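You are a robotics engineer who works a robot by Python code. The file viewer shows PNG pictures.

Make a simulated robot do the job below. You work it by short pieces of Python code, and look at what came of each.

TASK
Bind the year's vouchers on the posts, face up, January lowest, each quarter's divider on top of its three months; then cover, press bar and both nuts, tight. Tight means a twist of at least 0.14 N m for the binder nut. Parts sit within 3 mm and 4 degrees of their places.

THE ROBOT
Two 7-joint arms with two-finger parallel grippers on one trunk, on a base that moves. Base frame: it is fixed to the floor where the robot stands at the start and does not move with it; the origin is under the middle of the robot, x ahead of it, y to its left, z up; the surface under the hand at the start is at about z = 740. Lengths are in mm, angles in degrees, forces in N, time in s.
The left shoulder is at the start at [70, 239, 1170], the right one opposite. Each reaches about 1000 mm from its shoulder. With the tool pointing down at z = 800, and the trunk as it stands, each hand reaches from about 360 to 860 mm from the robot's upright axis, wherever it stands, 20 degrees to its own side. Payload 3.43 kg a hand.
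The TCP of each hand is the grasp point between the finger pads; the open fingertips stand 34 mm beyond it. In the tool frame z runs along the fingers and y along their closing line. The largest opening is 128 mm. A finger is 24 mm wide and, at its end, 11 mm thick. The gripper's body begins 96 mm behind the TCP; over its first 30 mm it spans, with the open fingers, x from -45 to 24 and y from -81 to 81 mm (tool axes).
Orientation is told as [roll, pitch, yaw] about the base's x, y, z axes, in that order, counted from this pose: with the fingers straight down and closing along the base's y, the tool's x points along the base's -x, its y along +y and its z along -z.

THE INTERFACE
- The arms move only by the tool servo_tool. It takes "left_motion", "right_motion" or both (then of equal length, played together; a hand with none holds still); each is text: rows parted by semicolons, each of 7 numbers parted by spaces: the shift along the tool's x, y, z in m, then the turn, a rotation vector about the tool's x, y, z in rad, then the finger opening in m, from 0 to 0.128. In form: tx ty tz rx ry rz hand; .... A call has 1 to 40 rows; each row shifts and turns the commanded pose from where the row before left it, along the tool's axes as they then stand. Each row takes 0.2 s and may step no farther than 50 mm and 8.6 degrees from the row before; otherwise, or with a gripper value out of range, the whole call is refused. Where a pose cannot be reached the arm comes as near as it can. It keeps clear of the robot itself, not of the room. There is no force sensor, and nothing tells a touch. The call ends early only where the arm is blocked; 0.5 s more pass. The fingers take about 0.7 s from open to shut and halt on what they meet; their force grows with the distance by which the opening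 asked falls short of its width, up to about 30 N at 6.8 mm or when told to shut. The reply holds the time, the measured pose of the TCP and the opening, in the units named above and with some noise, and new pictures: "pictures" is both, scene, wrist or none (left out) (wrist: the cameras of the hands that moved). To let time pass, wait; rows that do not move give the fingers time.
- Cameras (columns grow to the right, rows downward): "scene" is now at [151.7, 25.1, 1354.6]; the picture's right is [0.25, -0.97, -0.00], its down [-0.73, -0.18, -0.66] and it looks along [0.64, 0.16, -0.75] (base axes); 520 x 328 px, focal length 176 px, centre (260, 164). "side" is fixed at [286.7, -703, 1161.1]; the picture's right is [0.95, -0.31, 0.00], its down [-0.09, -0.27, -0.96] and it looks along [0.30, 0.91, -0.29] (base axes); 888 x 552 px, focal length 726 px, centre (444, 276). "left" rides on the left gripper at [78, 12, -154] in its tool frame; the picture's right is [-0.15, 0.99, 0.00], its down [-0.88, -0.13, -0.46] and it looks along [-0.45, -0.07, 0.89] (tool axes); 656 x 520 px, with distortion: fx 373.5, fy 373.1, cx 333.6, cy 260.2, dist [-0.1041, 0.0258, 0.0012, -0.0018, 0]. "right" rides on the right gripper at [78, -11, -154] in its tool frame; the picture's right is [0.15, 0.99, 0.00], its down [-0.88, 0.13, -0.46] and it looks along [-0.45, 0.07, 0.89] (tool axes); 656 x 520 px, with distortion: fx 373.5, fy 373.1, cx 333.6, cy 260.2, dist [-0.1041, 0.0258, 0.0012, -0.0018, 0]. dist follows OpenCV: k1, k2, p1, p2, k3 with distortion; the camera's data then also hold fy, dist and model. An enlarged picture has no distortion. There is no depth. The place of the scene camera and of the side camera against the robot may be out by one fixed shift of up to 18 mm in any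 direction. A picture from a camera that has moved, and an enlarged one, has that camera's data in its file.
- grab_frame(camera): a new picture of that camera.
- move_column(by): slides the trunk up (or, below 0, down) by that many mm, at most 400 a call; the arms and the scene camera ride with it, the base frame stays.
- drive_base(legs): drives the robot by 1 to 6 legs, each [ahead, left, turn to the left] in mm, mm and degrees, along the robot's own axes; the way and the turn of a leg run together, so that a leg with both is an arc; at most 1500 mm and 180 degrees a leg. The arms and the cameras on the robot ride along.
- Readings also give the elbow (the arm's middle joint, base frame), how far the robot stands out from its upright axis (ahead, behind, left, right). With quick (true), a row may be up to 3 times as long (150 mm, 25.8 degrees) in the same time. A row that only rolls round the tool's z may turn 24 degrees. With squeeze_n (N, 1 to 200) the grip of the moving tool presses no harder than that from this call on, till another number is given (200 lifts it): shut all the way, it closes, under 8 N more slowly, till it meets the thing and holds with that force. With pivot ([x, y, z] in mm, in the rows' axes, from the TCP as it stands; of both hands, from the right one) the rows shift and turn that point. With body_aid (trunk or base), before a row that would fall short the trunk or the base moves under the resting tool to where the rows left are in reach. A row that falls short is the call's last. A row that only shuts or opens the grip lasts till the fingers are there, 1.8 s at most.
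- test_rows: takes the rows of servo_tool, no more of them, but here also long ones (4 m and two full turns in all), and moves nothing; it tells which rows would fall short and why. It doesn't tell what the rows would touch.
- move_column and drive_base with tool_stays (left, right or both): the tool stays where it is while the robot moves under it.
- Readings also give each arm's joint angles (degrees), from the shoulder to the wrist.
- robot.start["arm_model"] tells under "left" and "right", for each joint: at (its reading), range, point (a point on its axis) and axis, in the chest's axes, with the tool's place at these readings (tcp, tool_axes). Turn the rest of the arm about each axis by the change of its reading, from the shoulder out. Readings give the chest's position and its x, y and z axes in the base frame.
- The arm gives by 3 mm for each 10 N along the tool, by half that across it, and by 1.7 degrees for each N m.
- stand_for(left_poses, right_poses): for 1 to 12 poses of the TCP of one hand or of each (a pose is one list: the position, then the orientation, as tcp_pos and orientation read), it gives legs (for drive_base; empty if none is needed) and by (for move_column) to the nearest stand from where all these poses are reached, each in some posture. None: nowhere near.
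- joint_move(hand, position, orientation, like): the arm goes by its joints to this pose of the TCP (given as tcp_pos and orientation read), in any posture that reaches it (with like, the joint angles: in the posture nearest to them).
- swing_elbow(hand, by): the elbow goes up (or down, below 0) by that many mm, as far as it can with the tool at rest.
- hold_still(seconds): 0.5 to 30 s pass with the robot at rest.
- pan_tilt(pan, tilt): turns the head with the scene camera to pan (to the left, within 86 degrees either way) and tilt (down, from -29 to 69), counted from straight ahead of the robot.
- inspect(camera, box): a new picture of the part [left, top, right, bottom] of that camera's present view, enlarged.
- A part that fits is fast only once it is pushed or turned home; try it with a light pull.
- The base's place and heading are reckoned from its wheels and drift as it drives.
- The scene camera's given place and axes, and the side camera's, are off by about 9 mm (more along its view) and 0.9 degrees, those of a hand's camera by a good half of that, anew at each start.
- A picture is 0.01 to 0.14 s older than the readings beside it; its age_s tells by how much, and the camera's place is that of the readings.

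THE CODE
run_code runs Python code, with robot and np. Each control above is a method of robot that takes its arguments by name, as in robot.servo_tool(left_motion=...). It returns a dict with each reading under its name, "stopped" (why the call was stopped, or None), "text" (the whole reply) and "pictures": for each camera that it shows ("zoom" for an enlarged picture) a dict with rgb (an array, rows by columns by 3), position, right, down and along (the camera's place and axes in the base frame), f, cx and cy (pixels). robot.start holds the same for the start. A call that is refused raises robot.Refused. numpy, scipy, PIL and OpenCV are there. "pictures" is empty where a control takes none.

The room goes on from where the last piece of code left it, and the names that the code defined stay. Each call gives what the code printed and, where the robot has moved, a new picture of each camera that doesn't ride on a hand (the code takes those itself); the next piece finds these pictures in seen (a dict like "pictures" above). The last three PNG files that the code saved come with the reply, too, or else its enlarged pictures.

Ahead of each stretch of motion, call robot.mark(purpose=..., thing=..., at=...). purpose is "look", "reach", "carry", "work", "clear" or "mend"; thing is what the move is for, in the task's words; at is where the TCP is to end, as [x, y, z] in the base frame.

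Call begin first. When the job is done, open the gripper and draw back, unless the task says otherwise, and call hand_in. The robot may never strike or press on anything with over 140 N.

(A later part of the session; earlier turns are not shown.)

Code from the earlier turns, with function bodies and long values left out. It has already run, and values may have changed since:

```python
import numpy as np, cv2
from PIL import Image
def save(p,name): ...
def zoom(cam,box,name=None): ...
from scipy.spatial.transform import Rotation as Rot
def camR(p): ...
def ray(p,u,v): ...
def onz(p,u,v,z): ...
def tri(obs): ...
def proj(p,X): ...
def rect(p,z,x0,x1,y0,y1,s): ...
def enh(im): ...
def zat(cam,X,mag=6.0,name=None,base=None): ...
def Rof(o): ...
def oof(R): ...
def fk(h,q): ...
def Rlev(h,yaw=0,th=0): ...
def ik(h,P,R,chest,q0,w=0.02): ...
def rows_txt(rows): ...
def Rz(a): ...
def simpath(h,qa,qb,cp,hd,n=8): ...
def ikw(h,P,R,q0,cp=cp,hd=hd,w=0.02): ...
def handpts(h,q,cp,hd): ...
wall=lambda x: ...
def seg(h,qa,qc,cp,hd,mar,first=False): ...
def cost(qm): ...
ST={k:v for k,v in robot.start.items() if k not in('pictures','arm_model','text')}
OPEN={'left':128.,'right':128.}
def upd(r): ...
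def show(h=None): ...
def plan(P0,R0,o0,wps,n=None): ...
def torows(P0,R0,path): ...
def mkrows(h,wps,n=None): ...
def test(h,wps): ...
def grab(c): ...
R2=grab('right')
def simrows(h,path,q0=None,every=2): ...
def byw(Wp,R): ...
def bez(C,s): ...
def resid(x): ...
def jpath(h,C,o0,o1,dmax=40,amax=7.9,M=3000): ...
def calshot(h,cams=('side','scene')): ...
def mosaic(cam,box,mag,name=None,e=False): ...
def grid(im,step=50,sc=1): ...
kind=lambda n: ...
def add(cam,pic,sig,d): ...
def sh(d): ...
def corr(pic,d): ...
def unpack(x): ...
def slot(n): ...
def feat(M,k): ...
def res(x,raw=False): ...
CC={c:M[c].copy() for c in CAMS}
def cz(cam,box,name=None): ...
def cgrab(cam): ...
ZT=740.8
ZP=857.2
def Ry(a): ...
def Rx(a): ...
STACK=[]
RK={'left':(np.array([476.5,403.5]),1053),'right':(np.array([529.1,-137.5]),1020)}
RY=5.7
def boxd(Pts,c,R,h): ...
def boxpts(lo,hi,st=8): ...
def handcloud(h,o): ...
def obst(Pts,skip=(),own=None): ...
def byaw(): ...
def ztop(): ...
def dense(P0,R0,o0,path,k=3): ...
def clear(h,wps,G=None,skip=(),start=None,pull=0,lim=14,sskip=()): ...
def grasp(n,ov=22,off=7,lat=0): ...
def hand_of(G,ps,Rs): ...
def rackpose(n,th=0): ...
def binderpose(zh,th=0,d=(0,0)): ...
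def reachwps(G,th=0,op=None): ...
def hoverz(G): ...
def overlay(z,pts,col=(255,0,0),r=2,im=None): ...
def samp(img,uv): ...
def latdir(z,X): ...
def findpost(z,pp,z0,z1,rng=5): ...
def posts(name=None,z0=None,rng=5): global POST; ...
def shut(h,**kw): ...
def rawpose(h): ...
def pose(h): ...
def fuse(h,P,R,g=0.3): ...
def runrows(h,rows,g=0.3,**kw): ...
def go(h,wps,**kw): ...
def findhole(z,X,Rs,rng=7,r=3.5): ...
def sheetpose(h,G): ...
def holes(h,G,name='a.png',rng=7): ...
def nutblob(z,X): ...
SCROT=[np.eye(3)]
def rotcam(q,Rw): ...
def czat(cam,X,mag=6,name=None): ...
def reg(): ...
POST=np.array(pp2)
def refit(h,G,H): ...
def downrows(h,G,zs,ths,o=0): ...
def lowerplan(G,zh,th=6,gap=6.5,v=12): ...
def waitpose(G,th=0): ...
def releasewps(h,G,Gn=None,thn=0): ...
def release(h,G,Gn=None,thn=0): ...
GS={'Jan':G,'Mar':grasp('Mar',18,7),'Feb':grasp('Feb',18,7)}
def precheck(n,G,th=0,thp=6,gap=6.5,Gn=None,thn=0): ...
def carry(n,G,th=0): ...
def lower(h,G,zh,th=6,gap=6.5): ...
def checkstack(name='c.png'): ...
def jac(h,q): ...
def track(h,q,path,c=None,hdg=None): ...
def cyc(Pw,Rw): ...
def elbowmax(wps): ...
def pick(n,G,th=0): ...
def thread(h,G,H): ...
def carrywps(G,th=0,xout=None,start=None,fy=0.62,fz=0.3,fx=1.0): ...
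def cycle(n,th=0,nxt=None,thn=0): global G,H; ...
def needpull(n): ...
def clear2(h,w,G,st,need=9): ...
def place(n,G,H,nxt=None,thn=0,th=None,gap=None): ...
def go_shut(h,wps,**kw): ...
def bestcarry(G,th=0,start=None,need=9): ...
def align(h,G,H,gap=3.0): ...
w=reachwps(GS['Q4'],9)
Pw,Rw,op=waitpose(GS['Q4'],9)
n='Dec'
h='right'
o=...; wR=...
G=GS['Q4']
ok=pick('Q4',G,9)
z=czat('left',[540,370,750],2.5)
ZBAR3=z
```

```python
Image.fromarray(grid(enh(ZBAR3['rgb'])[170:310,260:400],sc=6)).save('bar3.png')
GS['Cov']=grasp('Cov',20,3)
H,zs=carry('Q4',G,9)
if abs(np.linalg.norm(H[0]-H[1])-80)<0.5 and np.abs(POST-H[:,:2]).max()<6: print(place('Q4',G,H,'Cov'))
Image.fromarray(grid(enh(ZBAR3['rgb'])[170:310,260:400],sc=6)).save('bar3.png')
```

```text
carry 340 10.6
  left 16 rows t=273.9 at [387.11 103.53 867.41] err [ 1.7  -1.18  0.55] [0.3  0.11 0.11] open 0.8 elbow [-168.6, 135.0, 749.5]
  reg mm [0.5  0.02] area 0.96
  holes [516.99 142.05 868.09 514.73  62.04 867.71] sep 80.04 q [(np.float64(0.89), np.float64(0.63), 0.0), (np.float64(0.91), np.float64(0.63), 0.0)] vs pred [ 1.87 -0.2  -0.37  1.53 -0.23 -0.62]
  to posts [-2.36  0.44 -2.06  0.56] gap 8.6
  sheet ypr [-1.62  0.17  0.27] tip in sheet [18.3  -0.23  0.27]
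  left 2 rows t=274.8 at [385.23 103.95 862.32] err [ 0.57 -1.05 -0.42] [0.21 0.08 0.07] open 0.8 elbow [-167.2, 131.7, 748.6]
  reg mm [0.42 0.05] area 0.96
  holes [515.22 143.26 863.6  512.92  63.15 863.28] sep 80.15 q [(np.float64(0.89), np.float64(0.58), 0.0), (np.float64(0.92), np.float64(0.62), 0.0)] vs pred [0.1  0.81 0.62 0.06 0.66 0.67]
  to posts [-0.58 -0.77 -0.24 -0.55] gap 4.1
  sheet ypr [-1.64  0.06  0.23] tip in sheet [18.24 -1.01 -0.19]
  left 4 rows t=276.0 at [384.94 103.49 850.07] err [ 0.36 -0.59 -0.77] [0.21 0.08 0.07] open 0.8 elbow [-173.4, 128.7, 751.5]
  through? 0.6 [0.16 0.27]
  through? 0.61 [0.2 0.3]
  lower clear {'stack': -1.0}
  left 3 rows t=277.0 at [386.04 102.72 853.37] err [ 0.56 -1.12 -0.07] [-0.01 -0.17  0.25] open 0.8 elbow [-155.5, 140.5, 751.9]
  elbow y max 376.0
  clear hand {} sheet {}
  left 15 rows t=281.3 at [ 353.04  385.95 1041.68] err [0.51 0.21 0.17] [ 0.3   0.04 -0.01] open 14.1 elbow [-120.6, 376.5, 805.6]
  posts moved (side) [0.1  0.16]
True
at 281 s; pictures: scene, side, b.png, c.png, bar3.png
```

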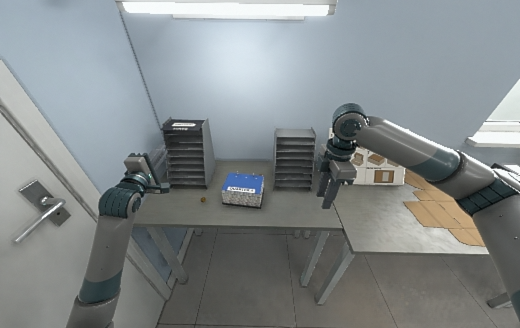

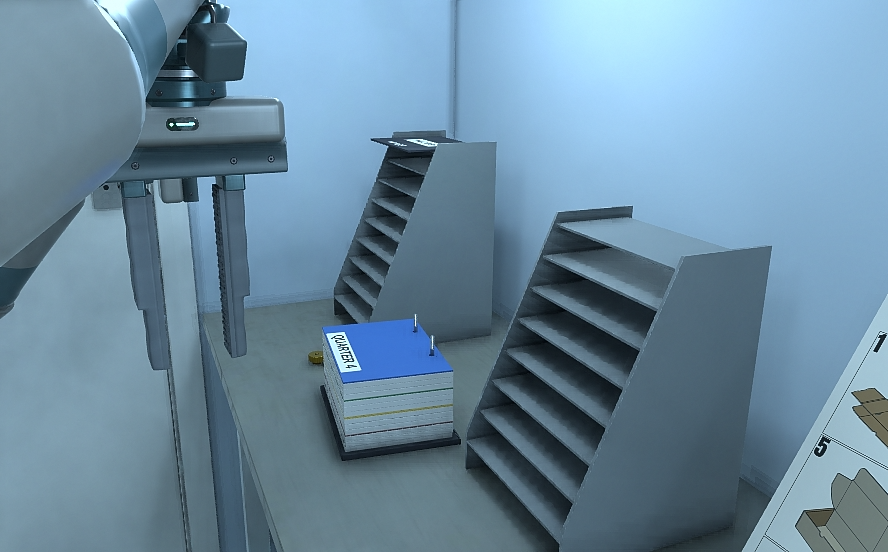

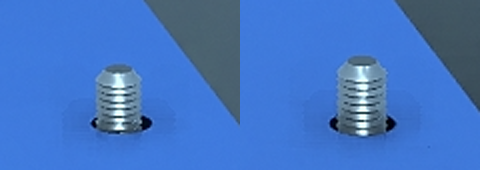

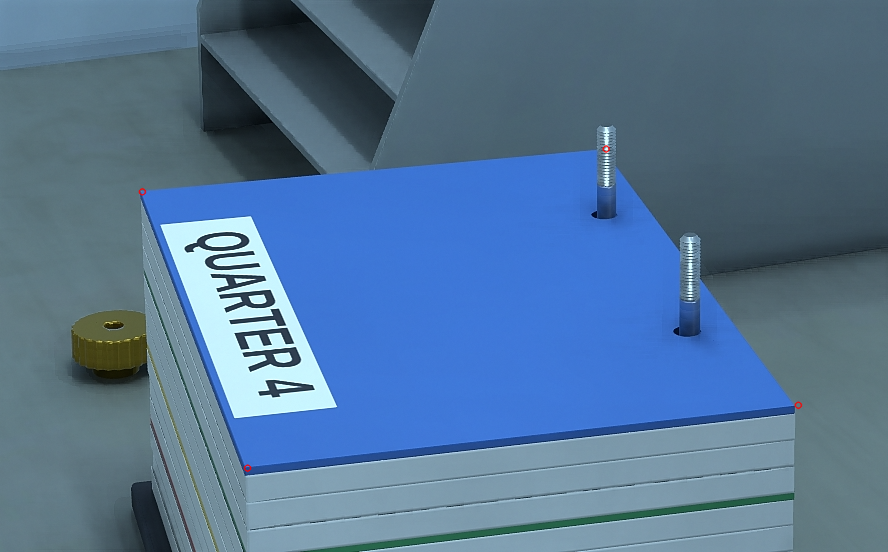

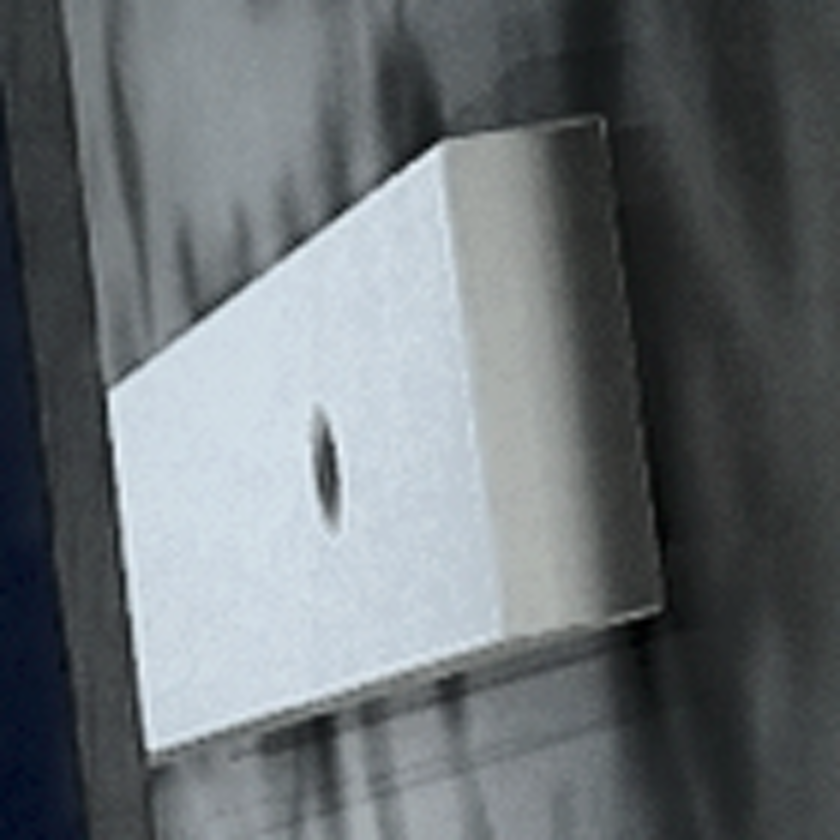

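```python
z=ZBAR3;cv=lambda u,v:(u/6+260,v/6+170)
print('cam',z['position'],'wall foot',onz(z,409,41,ZT),onz(z,408,19,ZT),'shelf',)
# fix the picture's pitch on the wall's foot
foot=np.array([485.8,310.4,ZT]);o_,d_=ray(z,409,41);t_=foot-o_;t_/=np.linalg.norm(t_);print(np.degrees(np.cross(d_,t_)))
for zz_ in (z,rotcam(z,Rot.from_rotvec(np.cross(d_,t_)).as_matrix())):
    b1=onz(zz_,*cv(604,117),ZT);b2=onz(zz_,*cv(664,607),ZT)
    def zat_(u,v,b):
        o,d=ray(zz_,u,v);s=np.linalg.norm(b[:2]-o[:2])/np.linalg.norm(d[:2]);return (o+d*s)[2]
    zt=(zat_(*cv(443,142),b1)+zat_(*cv(502,638),b2))/2
    f1=onz(zz_,*cv(110,390),zt);f2=onz(zz_,*cv(150,752),zt);hh=onz(zz_,*cv(326,468),zt)
    print('b',b1,b2,'w',np.linalg.norm(b1-b2),'t',zt-ZT,'far',f1,f2,'hole',hh,'dir',np.degrees(np.arctan2(*(f1-b1)[1::-1])),np.degrees(np.arctan2(*(f2-b2)[1::-1])),np.linalg.norm((hh-(b1+b2)/2)[:2]))
def lowerplan(G,zh,th=6,gap=6.5,v=12):
    zf=ztop()+G['t']/2+gap;n=max(2,int(np.ceil((zh-zf)/v))+1);w=np.ones(n);w[-1]=0.45;u=np.cumsum(w)/w.sum()
    return list(zh+(zf-zh)*u),list(th*u)
G=GS['Cov'];ok=pick('Cov',G);print(ok)
if ok: H,zs=carry('Cov',G);save(zs[0],'b.png');Image.fromarray(enh(zs[1]['rgb'])).save('c.png')
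```

```text
cam [275.52 290.24 810.82] wall foot [484.7 308.5 740.8] [485.25 304.59 740.8 ] shelf
[ 0.15 -0.09  0.44]
b [527.04 345.35 740.8 ] [519.84 365.64 740.8 ] w 21.532524363544187 t 7.788460124834728 far [617.17 376.24 748.59] [614.87 398.48 748.59] hole [555.94 366.56 748.59] dir 18.920565078916756 19.06424643449943 34.327068236187195
b [528.7  347.91 740.8 ] [521.44 368.35 740.8 ] w 21.69566645084065 t 7.847944746233452 far [620.55 380.05 748.65] [618.37 402.63 748.65] hole [558.12 369.62 748.65] dir 19.284519578535722 19.47410906462371 34.993384515362926
  clear hand {} sheet {}
  elbow y max 371.0
  left 11 rows t=284.1 at [ 532.11  403.53 1041.74] err [ 0.7  -0.76  0.37] [-0.38 -0.16 -0.11] open 2.1 elbow [9.9, 355.2, 863.0]
True
  carry 430 14.9
  left 17 rows t=288.3 at [386.42 103.47 867.73] err [-0.6  -1.38  0.25] [-0.01  0.4   0.01] open 2.1 elbow [-166.7, 133.8, 749.0]
  reg mm [0.4  0.08] area 0.96
  holes [513.95 143.32 868.02 511.89  63.14 868.22] sep 80.20 q [(np.float64(0.85), np.float64(0.56), 0.1), (np.float64(0.93), np.float64(0.64), 0.1)] vs pred [-0.51  1.19 -0.88 -0.61  1.   -0.69]
  to posts [ 0.69 -0.82  0.79 -0.55] gap 8.0
at 288 s; pictures: scene, side, a.png, b.png, c.png
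```

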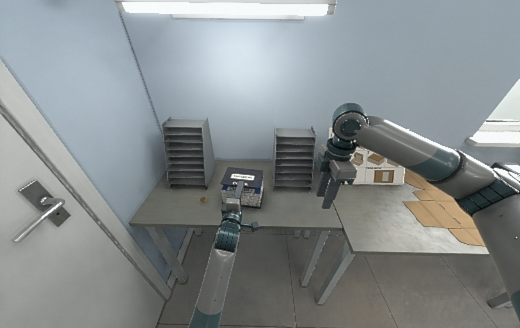

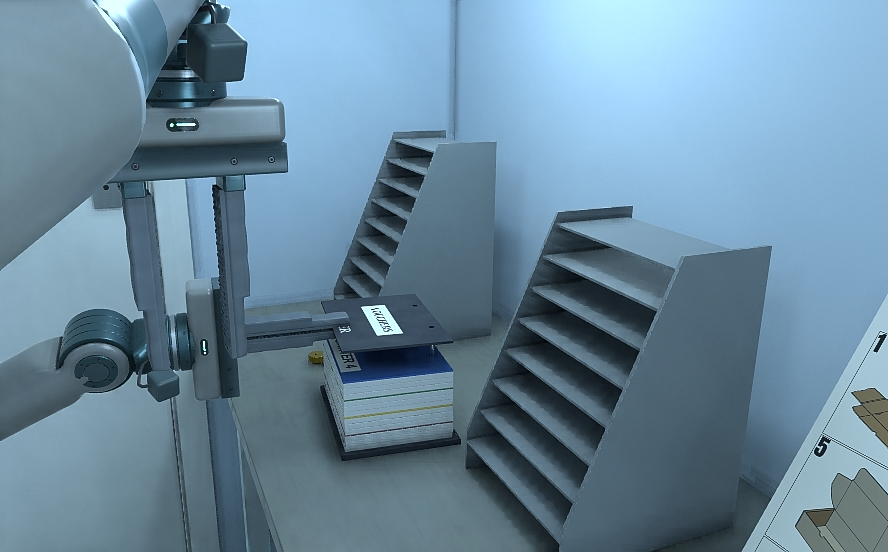

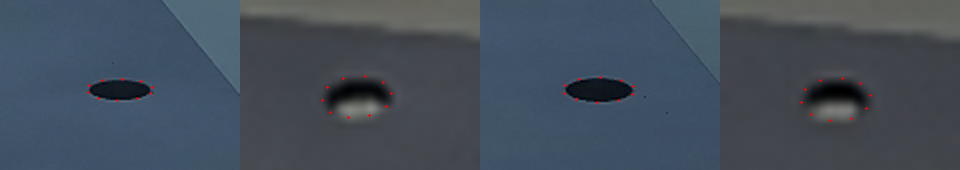

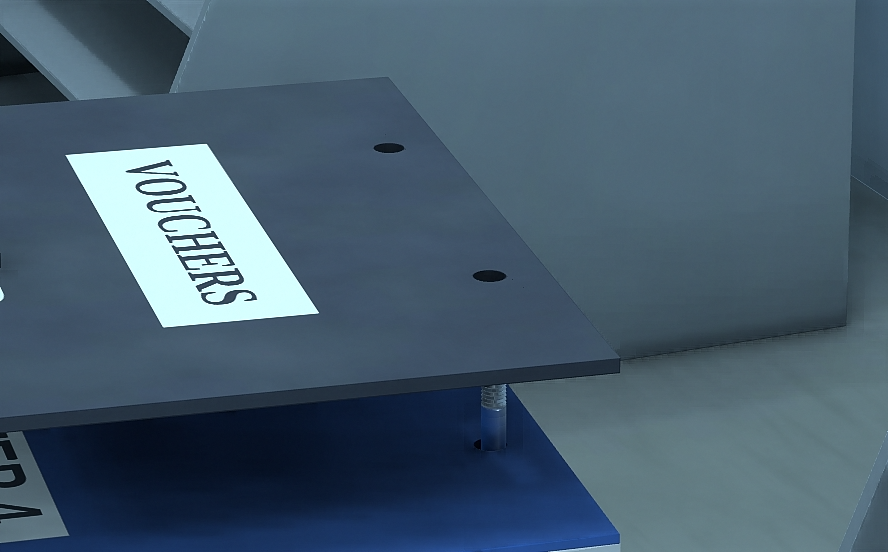

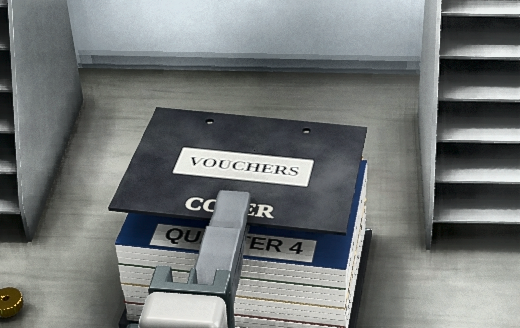

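```python
n='Cov';h='left';dist=lambda:np.linalg.norm(POST-H[:,:2],axis=1).max()
G,H,zs=align(h,G,H,3.5)
if dist()>1.1: G,H,zs=align(h,G,H,1.8)
if dist()<1.3:
    G,zh,ok=thread(h,G,H);GS[n]=G
    if ok: ok=lower(h,G,zh,8,3.8)
    print(ok)
q=mosaic('scene',[155,110,225,200],6);q=rotcam(corr(q,CC['scene']),SCROT[0])
c=RK['left'][0];pts=[]
for k in range(9):
    zz=776.2+33*k
    for y in(-90,90): pts.append(np.r_[c+Rz(RY)[:2,:2]@[max(0,zz-777)*0.415,y],zz])
Image.fromarray(grid(overlay(q,pts,r=1),sc=2)).save('a.png')
z=czat('side',[520,420,850],4);Image.fromarray(overlay(z,pts,r=2)).save('c.png')
```

```text
sheet ypr [-1.47  0.34 -0.14] tip in sheet [20.59 -1.2   0.43]
  left 2 rows t=289.9 at [387.04 102.88 863.2 ] err [-1.04 -0.28  1.2 ] [ 0.11 -0.32  0.1 ] open 2.1 elbow [-165.9, 132.4, 749.2]
  reg mm [0.49 0.01] area 0.96
  holes [514.64 143.35 864.45 512.56  63.11 864.53] sep 80.27 q [(np.float64(0.84), np.float64(0.58), 0.1), (np.float64(0.93), np.float64(0.63), 0.1)] vs pred [0.07 0.72 0.94 0.04 0.45 0.83]
  to posts [-0.01 -0.86  0.11 -0.52] gap 4.4
  sheet ypr [-1.49  0.2  -0.06] tip in sheet [20.55 -1.8  -0.23]
  left 4 rows t=291.2 at [387.08 102.4  849.91] err [-0.48 -0.4   1.79] [ 0.11 -0.32  0.1 ] open 2.1 elbow [-173.8, 126.2, 746.8]
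  through? 0.52 [-0.24 -0.92]
  through? 0.46 [-0.25 -0.79]
  lower clear {'stack': 0.8}
  left 2 rows t=292.0 at [388.3  101.99 855.48] err [ 0.   -0.29  0.32] [-0.17 -0.21 -0.04] open 2.1 elbow [-155.1, 134.0, 750.4]
True
at 292 s; pictures: scene, side, b.png, a.png, c.png
```

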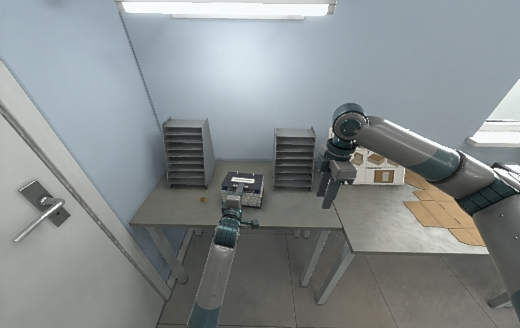

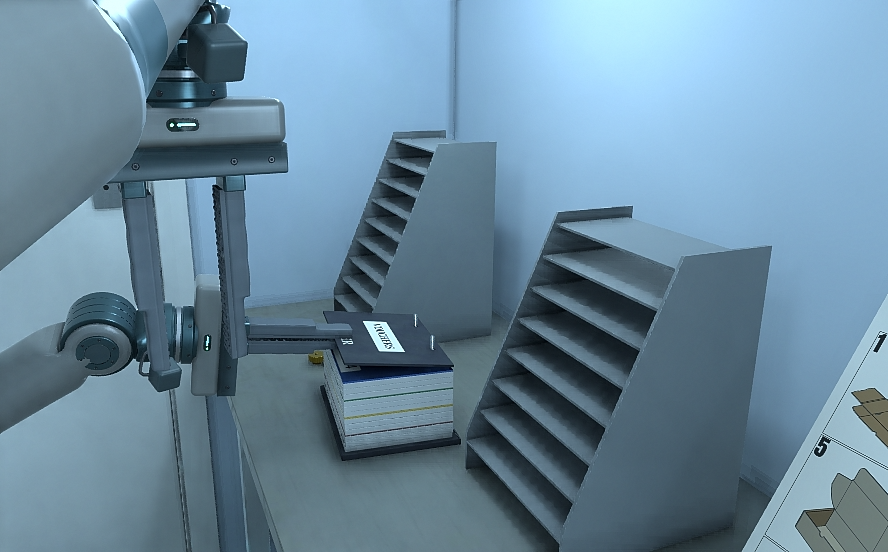

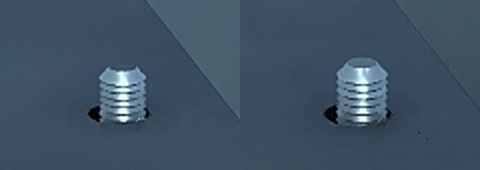

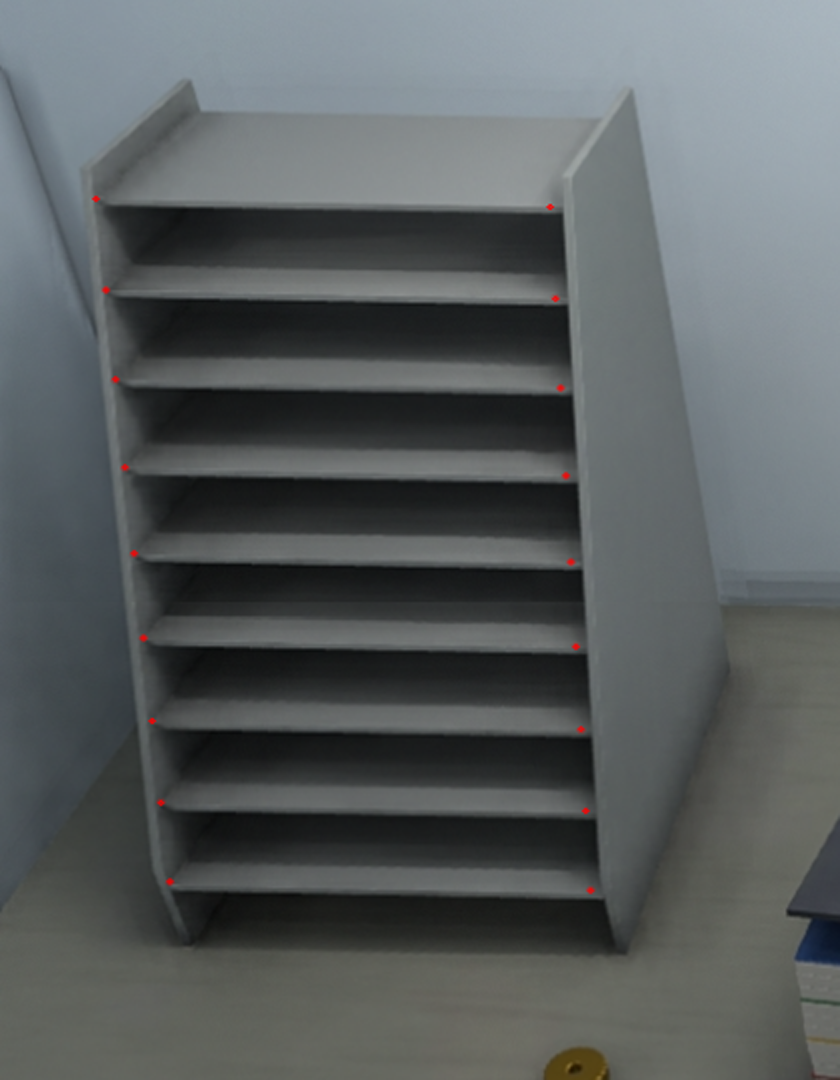

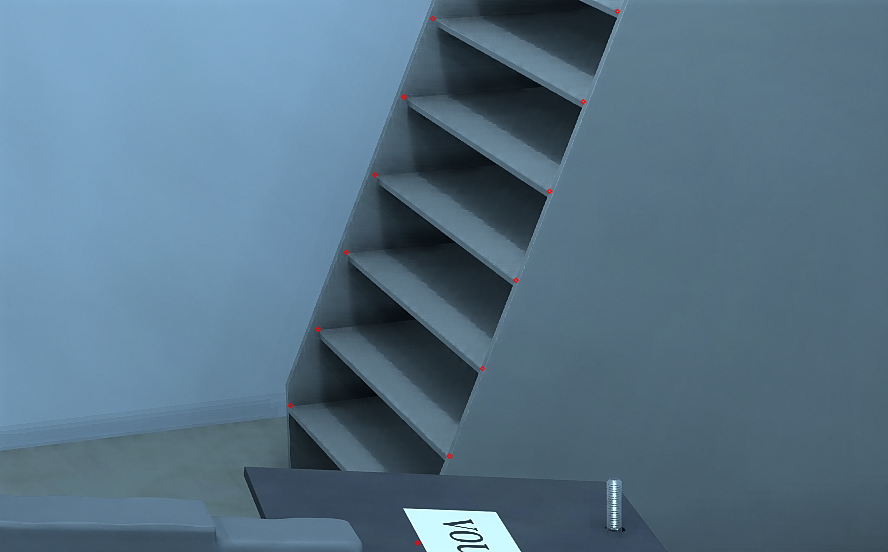

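```python
BAR0=np.array([524.5,357.,748.7]);BD=Rz(19.3)@[1,0,0]
OB=121.;Rb=Rz(8)@Ry(2.5)@Rlev('right',0);tipl=np.array([0,OB/2+11.5,34])
Pcon=BAR0+BD*22-Rb@tipl;fw=Rz(8)@[1,0,0]
Ppre=Pcon+[0,0,4]-fw*85;print(Pcon,Ppre)
P,R=pose('left');a=R[:,2];o=G['t']+6.5;OPEN['left']=o;STACK.append('Cov')
wL=[(P-a*(G['ov']+12),R,o,13,6),(P-a*(G['ov']+36)+[0,0,6],R,o,22,15),(np.array([345,250,858.]),Rb,OB*0.8,38,50),(np.array([385,345,845.]),Rb,OB,30,25),(Ppre,Rb,OB,20)]
clear('left',wL[1:],start=(wL[0][0],R,o),lim=20);t=test('left',wL);print(elbowmax(wL))
if 'every' in t:
    robot.mark(purpose='clear',thing='cover',at=[float(v) for v in Ppre])
    r=runrows('left',[[0]*6+[o/1000]]*2+mkrows('left',wL));checkstack()
    P,R=pose('left');z=czat('left',[520,360,755],2.2);Image.fromarray(overlay(dict(z,rgb=enh(z['rgb'])),[P+R@(tipl+[12,0,0]),BAR0,BAR0+BD*35,BAR0+BD*22])).save('b.png')
```

```text
[514.74 359.98 822.11] [430.56 348.15 826.11]
  clear hand {'table': 8.2, 'rackleft': 17.9, 'stack': 15.2} sheet {}
15 rows: every row is in reach
303.0
  left 17 rows t=296.3 at [430.03 348.56 825.96] err [-1.76  1.35 -0.51] [-0. -0.  0.] open 121.4 elbow [-135.9, 299.4, 769.6]
  posts moved (side) [0.04 0.06]
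at 296 s; pictures: scene, side, c.png, b.png
```

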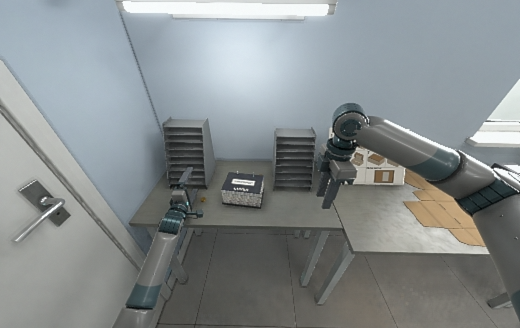

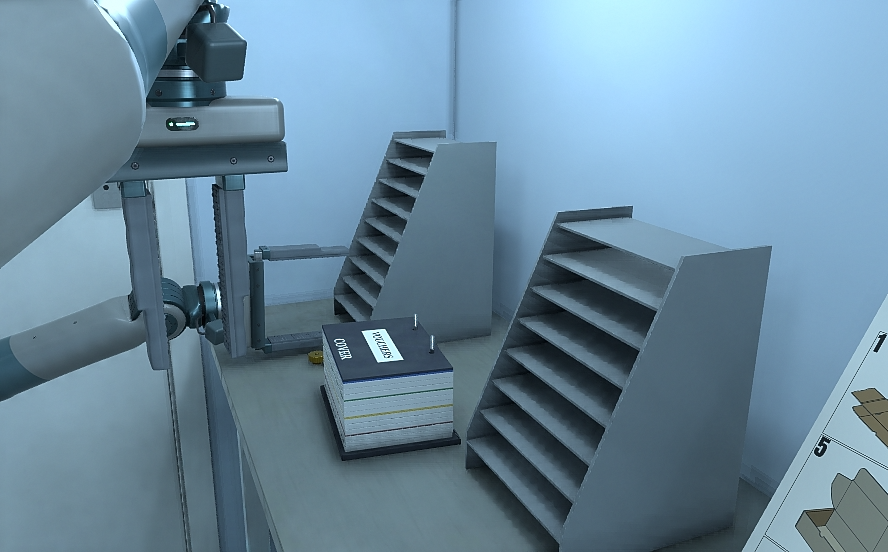

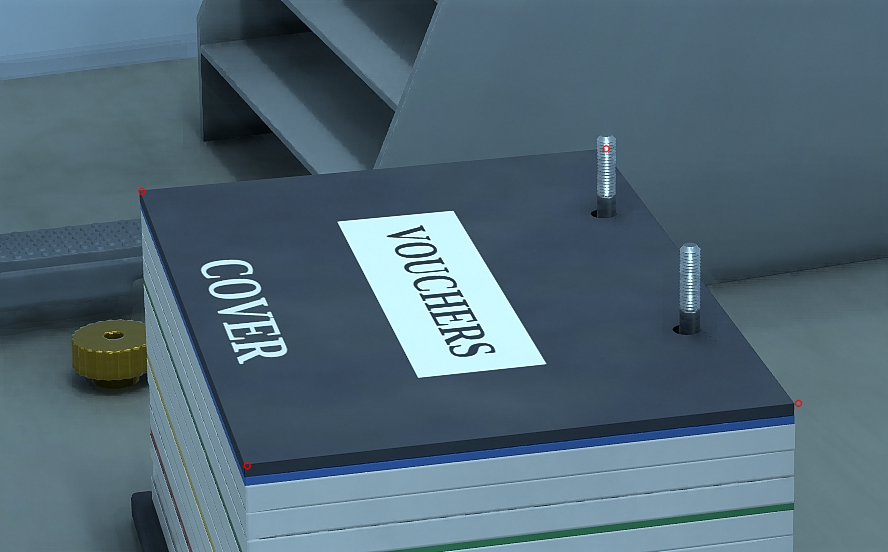

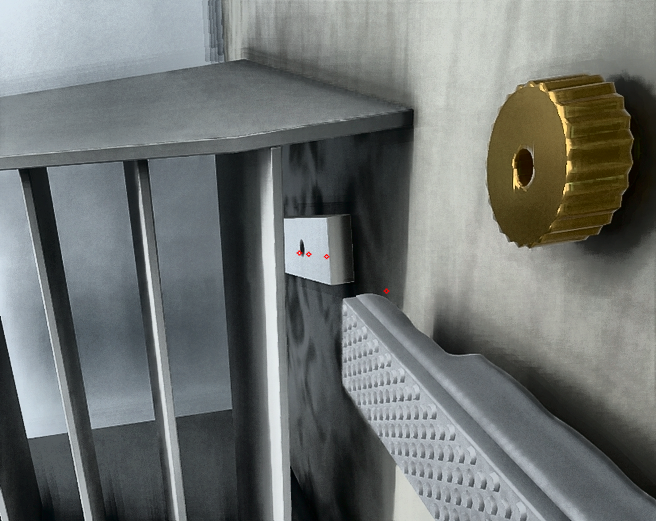

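```python
Pcon=Pcon+[0,-1.5,0]
robot.mark(purpose='reach',thing='press bar',at=[float(v) for v in Pcon])
r=go('left',[(Pcon+[0,0,4],Rb,OB,15),(Pcon+[0,0,-6],Rb,OB,3.5)],g=0)
print(rawpose('left')[0]-Pcon,ST['left_orientation'],oof(Rb))
z=czat('left',[535,360,755],2.5);Image.fromarray(enh(z['rgb'])).save('b.png')
z=czat('side',[480,360,820],4,'c.png')
```

```text
left 9 rows t=298.5 at [514.74 358.48 816.11] err [0.46 0.82 4.79] [ 0.07 -0.5   0.  ] open 119.9 elbow [-56.7, 295.5, 800.4]
[ 0.46  0.82 -1.21] [-88.0, 0.0, 98.0] [-87.5   0.   98. ]
at 299 s; pictures: scene, side, b.png, c.png
```

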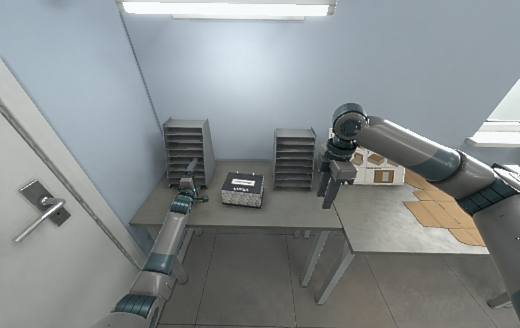

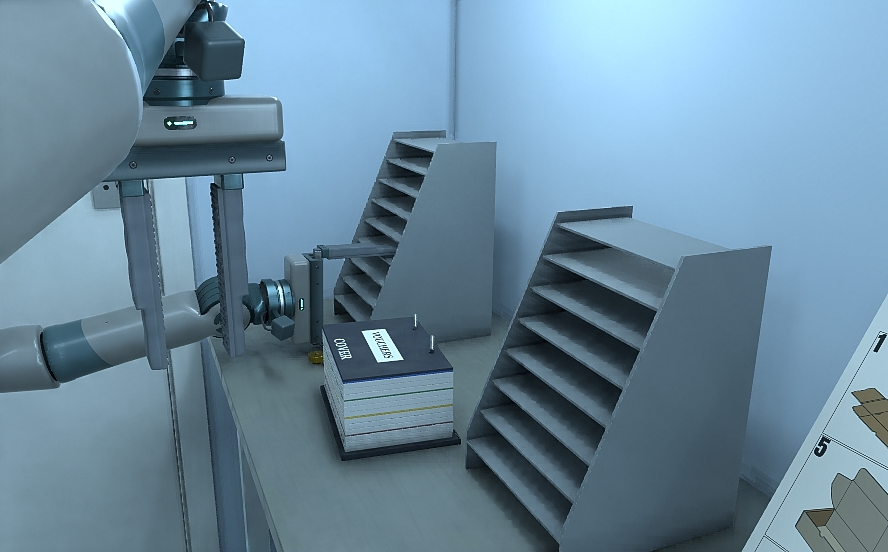

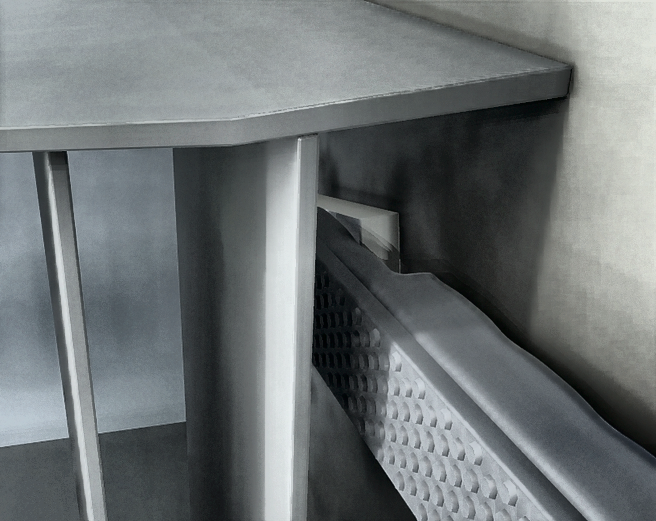

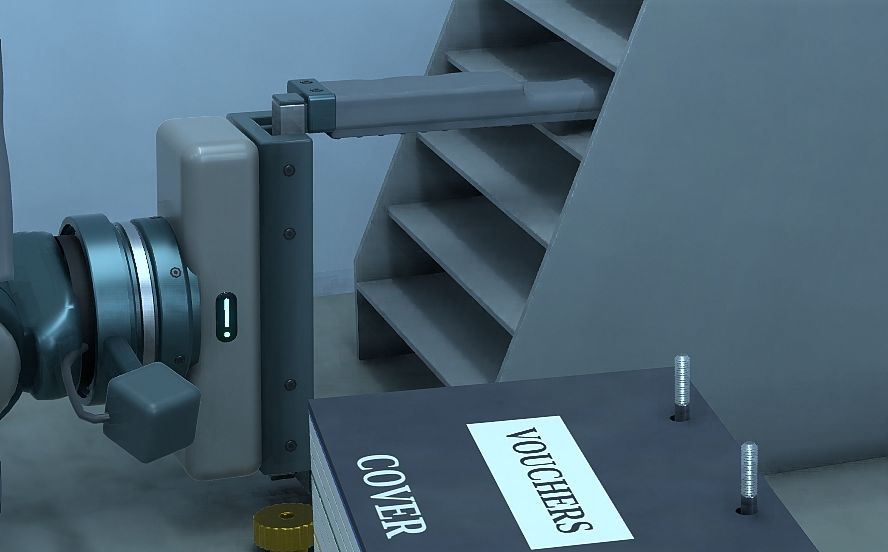

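```python
robot.mark(purpose='work',thing='press bar (draw it out from under the rack)',at=[float(v) for v in Pcon+[-195,0,0]])
P,R=pose('left');r=go('left',[(P+[-18,0,0],R,OB,7)],g=0)
z=czat('left',[517,360,755],2.5);Image.fromarray(enh(z['rgb'])).save('b.png')
```

```text
left 3 rows t=299.5 at [496.74 358.48 816.11] err [1.46 0.72 3.99] [ 0.12 -0.89 -0.1 ] open 120.0 elbow [-72.5, 299.8, 789.1]
at 300 s; pictures: scene, side, b.png
```

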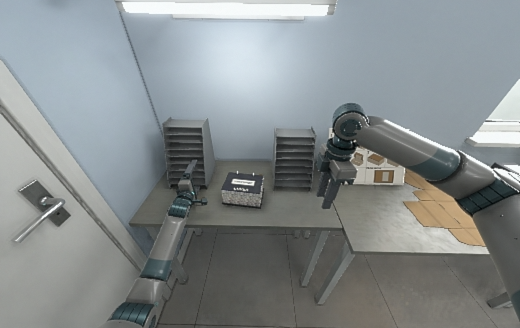

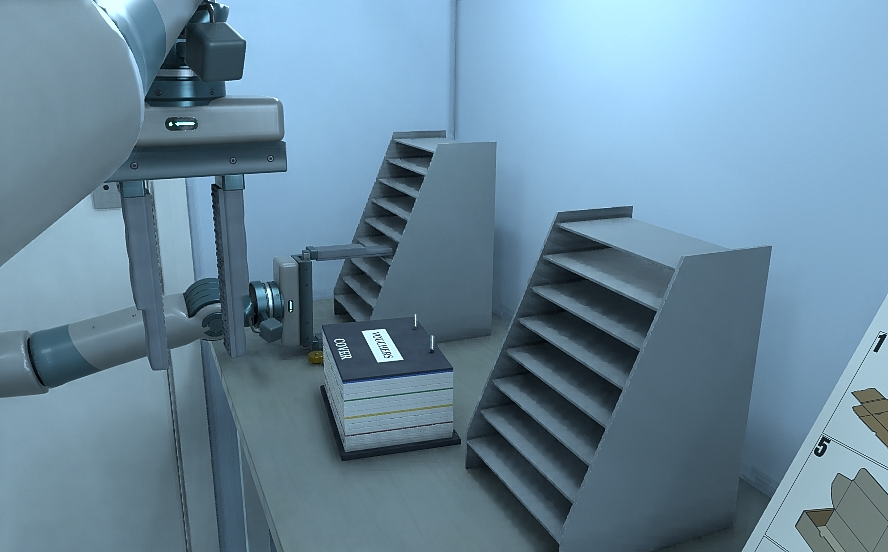

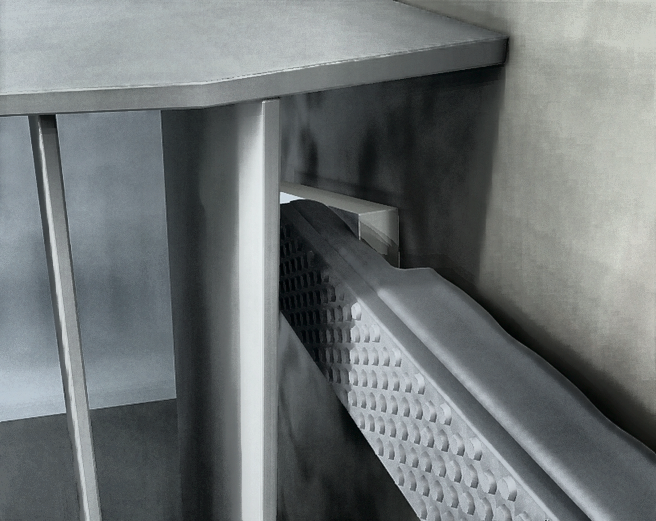

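```python
P,R=pose('left');wD=[(P+[-182,0,0],R,OB,16)];print(elbowmax(wD));t=test('left',wD)
rows=mkrows('left',wD);Pe=P+[-182,0,0]
rows+=torows(Pe,R,[(Pe,R,OB),(Pe+[0,0,6],R,OB),(Pe+[0,0,14],R,OB),(Pe+[-6,0,28],R,OB)])
r=runrows('left',rows);show('left')
reg();z=czat('scene',[400,370,750],6,'a.png');z2=czat('side',[380,380,750],5,'c.png');z3=czat('left',[400,380,745],1.5,'b.png')
```

```text
311.0
13 rows: every row is in reach
  left 17 rows t=304.0 at [308.91 358.67 843.81] err [ 0.56  0.62 -1.01] [-0.11  0.09 -0.1 ] open 121.3 elbow [-250.6, 323.5, 758.3]
left [309.3, 359.1, 843.1] [-87.4, 0.1, 97.9] open 121.3 elbow [-250.6, 323.5, 758.3] q [-4.4, 18.2, 3.2, 116.1, -2.6, -25.5, 110.9]
  reg mm [0.43 0.02] area 0.96
at 304 s; pictures: scene, side, a.png, c.png, b.png
```

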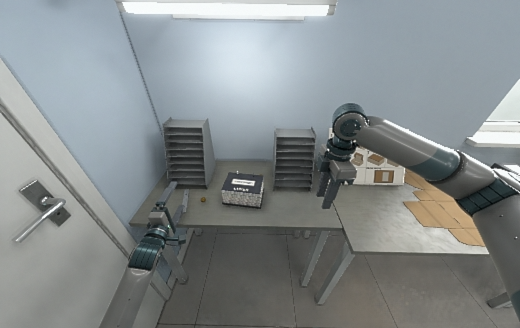

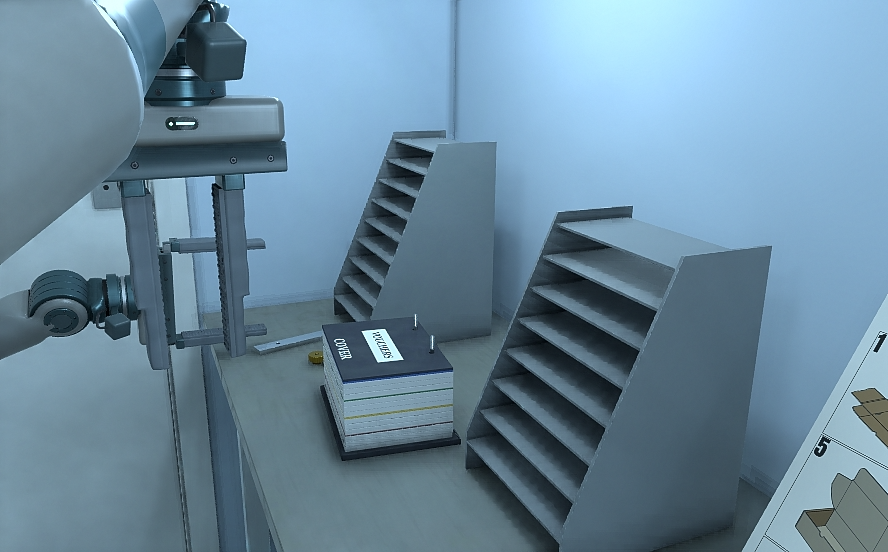

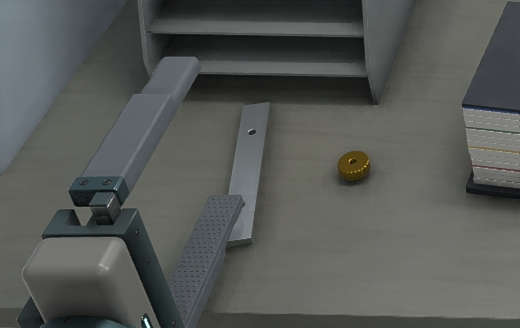

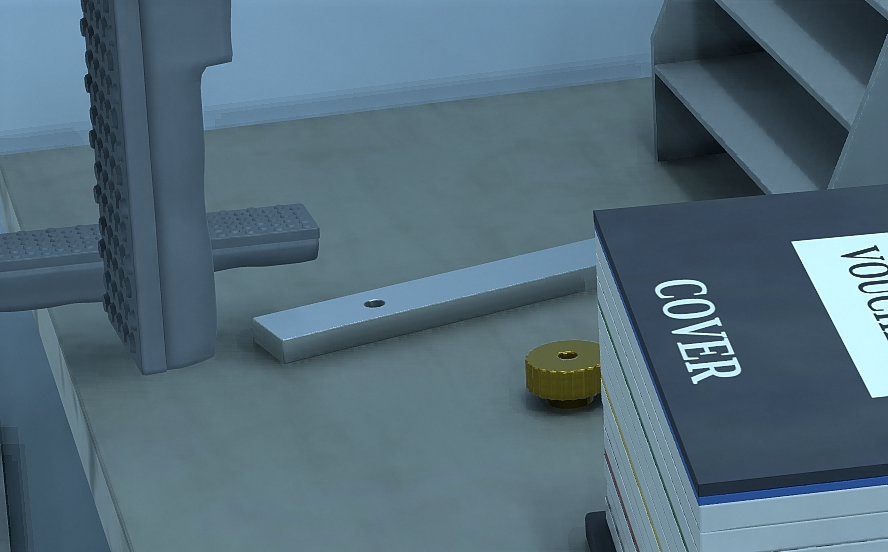

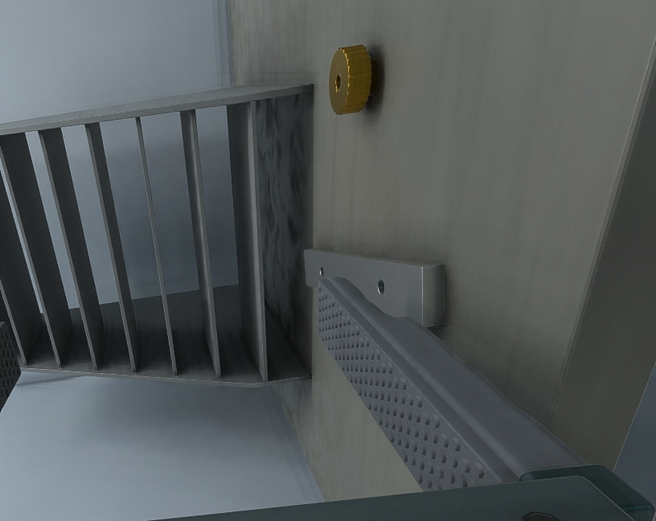

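```python
hn=onz(z2,374.5,303,748.8);hf=onz(z,251.5,131.5,748.8)
print('holes',hn,hf,np.linalg.norm(hn-hf),'corners',onz(z2,254,318,748.8),onz(z2,283,340,748.8),onz(z2,283,362,ZT),onz(z,243,105,748.8),onz(z,269.5,102,748.8),onz(z,251.5,238,748.8))
cp=np.array(ST['chest position']);c1=cp+[0,0,280];dv=Rz(4)@[295,0,0];c2=c1+dv
BC=(hn+hf)/2;bdir=np.degrees(np.arctan2(*(hf-hn)[1::-1]));print(BC,bdir)
Rdn=lambda y:Rof([0,0,y])
P,R=pose('left');Pt=np.r_[(BC-dv)[:2],865]
def rep(tag,q,E): print(tag,q.round(),'elbow',E[-1].round(),'ymax',E[:,1].max().round())
q,E=track('left',ST['left_joint angles'],plan(P+[0,0,280],R,121,[(Pt,Rdn(bdir),40,35)]),c1);rep('tuck',q,E)
cur=(Pt+dv,Rdn(bdir))
for tag,P_,y in [('bar',np.r_[BC[:2],776],bdir),('up',np.r_[BC[:2],900],bdir),('posts',[513.6,102.5,900],88.6),('nutL',[406.6,293.8,900],20),('nutL',[406.6,293.8,778],20),('up',[406.6,293.8,900],60),('postL',[514.6,142.5,895],150),('turn',[514.6,142.5,885],30),('turn',[514.6,142.5,885],-90),('nutR',[616,37.6,900],-90),('nutR',[616,37.6,778],-90),('up',[616,37.6,900],-90),('postR',[512.7,62.6,895],30),('postR',[512.7,62.6,895],150)]:
    q,E=track('left',q,plan(cur[0],cur[1],40,[(np.array(P_,float),Rdn(y),40,35)]),c2);rep(tag,q,E);cur=(np.array(P_,float),Rdn(y))
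```

```text
holes [357.71 365.64 748.8 ] [432.37 393.91 748.8 ] 79.83468489220589 corners [321.49 363.8  748.8 ] [328.6  343.46 748.8 ] [328.27 345.72 740.8 ] [461.48 415.3  748.8 ] [467.92 394.36 748.8 ] [326.86 344.15 748.8 ]
[395.04 379.78 748.8 ] 20.733177345183137
tuck [ 19.  57. -53. 105.  50. -74.  59.] elbow [-164.  536. 1215.] ymax 567.0
bar [ 17.  50. -56.  92.  47. -65.  54.] elbow [ 135.  524. 1173.] ymax 550.0
up [ 21.  59. -52. 110.  53. -77.  61.] elbow [ 130.  567. 1231.] ymax 567.0
posts [  28.   17.  -47.   95.   32. -102.  133.] elbow [ 260.  323. 1093.] ymax 558.0
nutL [ 25.  50. -57. 113.  48. -84.  69.] elbow [ 169.  528. 1191.] ymax 528.0
nutL [ 21.  43. -60.  95.  41. -71.  63.] elbow [ 163.  488. 1146.] ymax 524.0
up [ 18.  47. -47. 113.  45. -89. 104.] elbow [ 149.  511. 1163.] ymax 511.0
postL [  21.   13.  -32.   95.   23. -106.  180.] elbow [ 222.  299. 1067.] ymax 503.0
turn [ 37.  27. -63.  94.  45. -90.  82.] elbow [ 288.  392. 1144.] ymax 392.0
turn [ 53.  31. -88.  94.  57. -76. -27.] elbow [ 345.  418. 1220.] ymax 418.0
nutR [ 58.  12. -86.  69.  62. -77. -35.] elbow [ 409.  288. 1228.] ymax 404.0
nutR [ 51.   3. -87.  44.  60. -63. -46.] elbow [ 384.  219. 1180.] ymax 281.0
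up [ 58.  12. -86.  69.  62. -77. -35.] elbow [ 409.  288. 1228.] ymax 288.0
postR [ 38.  19. -65.  92.  42. -94.  87.] elbow [ 311.  334. 1134.] ymax 334.0
postR [  21.    5.  -35.   92.   17. -107.  183.] elbow [ 231.  236. 1061.] ymax 332.0
at 304 s; pictures: none, as the robot has not moved
```

```python
q=corr(R2,CC['right']);print('legs',onz(q,197,140,0),onz(q,220,170,0),onz(q,440,195,0))
P,R=pose('left')
for fwd,lat,up in ((280,-150,280),(270,-180,280),(280,-150,220)):
    dv=Rz(4)@[fwd,lat,0];c2=cp+dv+[0,0,up];print('--- stand',c2)
    cur=(P+dv+[0,0,up],R);Wp=cur[0]-236*R[:,2];print('hand',cur[0])
    q,E=track('left',ST['left_joint angles'],plan(cur[0],R,121,[(Wp+[10,40,-20]+236*(Rz(0)@Ry(62)@[1,0,0]),Ry(60)@Rz(-0)@R,60,35,40),(np.r_[BC[:2],850],Rdn(bdir),40,35)]),c2);rep('turn',q,E)
    cur=(np.r_[BC[:2],850],Rdn(bdir))
    for tag,P_,y in [('bar',np.r_[BC[:2],776],bdir),('up',np.r_[BC[:2],880],bdir),('posts',[513.6,102.5,900],88.6),('nutL',[406.6,293.8,880],60),('nutL',[406.6,293.8,778],60),('up',[406.6,293.8,890],60),('postL',[514.6,142.5,895],140),('turn',[514.6,142.5,885],30),('turn',[514.6,142.5,885],-90),('turn',[514.6,142.5,885],-170),('nutR',[616,37.6,900],-90),('nutR',[616,37.6,778],-90),('up',[616,37.6,900],-90),('postR',[512.7,62.6,895],30),('postR',[512.7,62.6,895],140)]:
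        q,E=track('left',q,plan(cur[0],cur[1],40,[(np.array(P_,float),Rdn(y),40,35)]),c2);rep(tag,q,E);cur=(np.array(P_,float),Rdn(y))
```

```text
legs [ 302.47 -396.1     0.  ] [ 397.44 -301.42    0.  ] [311.4  547.58   0.  ]
--- stand [  -3.62 -186.9  1448.7 ]
hand [ 598.69  228.56 1123.81]
turn [  6.  56. -27.  88.  55. -73.  30.] elbow [  79.  406. 1202.] ymax 406.0
bar [  8.  49. -30.  76.  52. -66.  25.] elbow [  93.  374. 1165.] ymax 398.0
up [  6.  59. -26.  92.  57. -75.  32.] elbow [  75.  417. 1218.] ymax 417.0
posts [  20.   23.  -26.   96.   30. -104.  112.] elbow [ 201.  221. 1085.] ymax 410.0
nutL [  5.  48. -20. 100.  46. -87.  77.] elbow [  79.  369. 1157.] ymax 369.0
nutL [  5.  41. -24.  84.  41. -75.  70.] elbow [  88.  331. 1122.] ymax 360.0
up [  5.  48. -20. 101.  47. -88.  77.] elbow [  79.  372. 1161.] ymax 372.0
postL [  17.   18.  -13.   94.   21. -106.  150.] elbow [ 186.  188. 1066.] ymax 364.0
turn [ 26.  35. -41.  93.  43. -92.  60.] elbow [ 213.  294. 1134.] ymax 294.0
turn [ 40.  43. -66.  93.  55. -79. -48.] elbow [ 252.  340. 1203.] ymax 340.0
turn [  49.   45.  -80.   93.   60.  -72. -124.] elbow [ 276.  351. 1239.] ymax 351.0
nutR [ 49.  25. -67.  74.  54. -83. -50.] elbow [ 344.  230. 1195.] ymax 345.0
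nutR [ 44.  17. -68.  52.  51. -68. -60.] elbow [ 340.  169. 1158.] ymax 224.0
up [ 49.  25. -67.  74.  54. -83. -50.] elbow [ 344.  230. 1195.] ymax 230.0
postR [ 25.  26. -40.  96.  36. -99.  65.] elbow [ 226.  239. 1106.] ymax 248.0
postR [  15.    6.  -11.   96.   10. -110.  149.] elbow [ 188.  108. 1048.] ymax 236.0
--- stand [ -11.5  -217.53 1448.7 ]
hand [ 590.8   197.94 1123.81]
turn [  8.  56. -26.  82.  57. -72.  25.] elbow [  79.  376. 1205.] ymax 376.0
bar [ 10.  49. -29.  70.  54. -66.  19.] elbow [  97.  344. 1168.] ymax 369.0
up [  8.  59. -25.  87.  59. -75.  27.] elbow [  74.  388. 1222.] ymax 388.0
posts [  21.   25.  -26.   94.   32. -102.  110.] elbow [ 195.  208. 1094.] ymax 382.0
nutL [  6.  49. -20.  96.  48. -85.  73.] elbow [  76.  346. 1167.] ymax 346.0
nutL [  7.  42. -23.  80.  43. -74.  66.] elbow [  89.  307. 1130.] ymax 337.0
up [  6.  50. -19.  97.  49. -86.  74.] elbow [  76.  350. 1170.] ymax 350.0
postL [  18.   20.  -12.   91.   24. -105.  148.] elbow [ 183.  179. 1076.] ymax 343.0
turn [ 27.  37. -40.  90.  44. -90.  57.] elbow [ 204.  275. 1143.] ymax 275.0
turn [ 40.  44. -64.  90.  56. -78. -53.] elbow [ 239.  318. 1207.] ymax 318.0
turn [  48.   46.  -77.   90.   61.  -72. -129.] elbow [ 259.  328. 1241.] ymax 328.0
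nutR [ 48.  27. -65.  72.  54. -83. -54.] elbow [ 332.  211. 1198.] ymax 323.0
nutR [ 44.  18. -66.  49.  52. -67. -64.] elbow [ 332.  147. 1162.] ymax 204.0
up [ 48.  27. -65.  72.  54. -83. -54.] elbow [ 332.  211. 1198.] ymax 211.0
postR [ 26.  28. -39.  94.  38. -97.  62.] elbow [ 216.  224. 1113.] ymax 230.0
postR [  17.    9.  -10.   94.   12. -109.  147.] elbow [ 186.   98. 1053.] ymax 220.0
--- stand [  -3.62 -186.9  1388.7 ]
hand [ 598.69  228.56 1063.81]
turn [  5.  60. -23.  96.  58. -78.  33.] elbow [  71.  424. 1170.] ymax 424.0
bar [  6.  54. -26.  86.  54. -73.  29.] elbow [  79.  398. 1131.] ymax 418.0
up [  5.  63. -21.  99.  60. -81.  35.] elbow [  69.  434. 1186.] ymax 434.0
posts [  23.   25.  -26.  102.   34. -111.  116.] elbow [ 218.  235. 1039.] ymax 427.0
nutL [  6.  51. -17. 107.  50. -93.  80.] elbow [  81.  387. 1118.] ymax 387.0
nutL [  4.  45. -22.  94.  44. -82.  74.] elbow [  81.  354. 1082.] ymax 379.0
up [  6.  52. -17. 108.  51. -94.  81.] elbow [  82.  389. 1121.] ymax 389.0
postL [  19.   20.  -13.  101.   25. -114.  154.] elbow [ 202.  205. 1018.] ymax 382.0
turn [ 29.  37. -40. 100.  47. -99.  64.] elbow [ 223.  311. 1093.] ymax 311.0
turn [ 43.  45. -63. 100.  58. -86. -46.] elbow [ 255.  355. 1163.] ymax 355.0
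turn [  51.   47.  -76.  100.   62.  -79. -122.] elbow [ 273.  366. 1199.] ymax 366.0
nutR [ 51.  27. -64.  82.  56. -90. -47.] elbow [ 350.  246. 1154.] ymax 361.0
nutR [ 46.  21. -67.  65.  51. -76. -55.] elbow [ 339.  204. 1113.] ymax 241.0
up [ 51.  27. -64.  82.  56. -90. -47.] elbow [ 350.  246. 1154.] ymax 246.0
postR [  28.   27.  -38.  103.   40. -107.   68.] elbow [ 239.  248. 1058.] ymax 259.0
postR [  18.    7.  -11.  103.   11. -119.  150.] elbow [207. 111. 995.] ymax 244.0
at 304 s; pictures: none, as the robot has not moved
```

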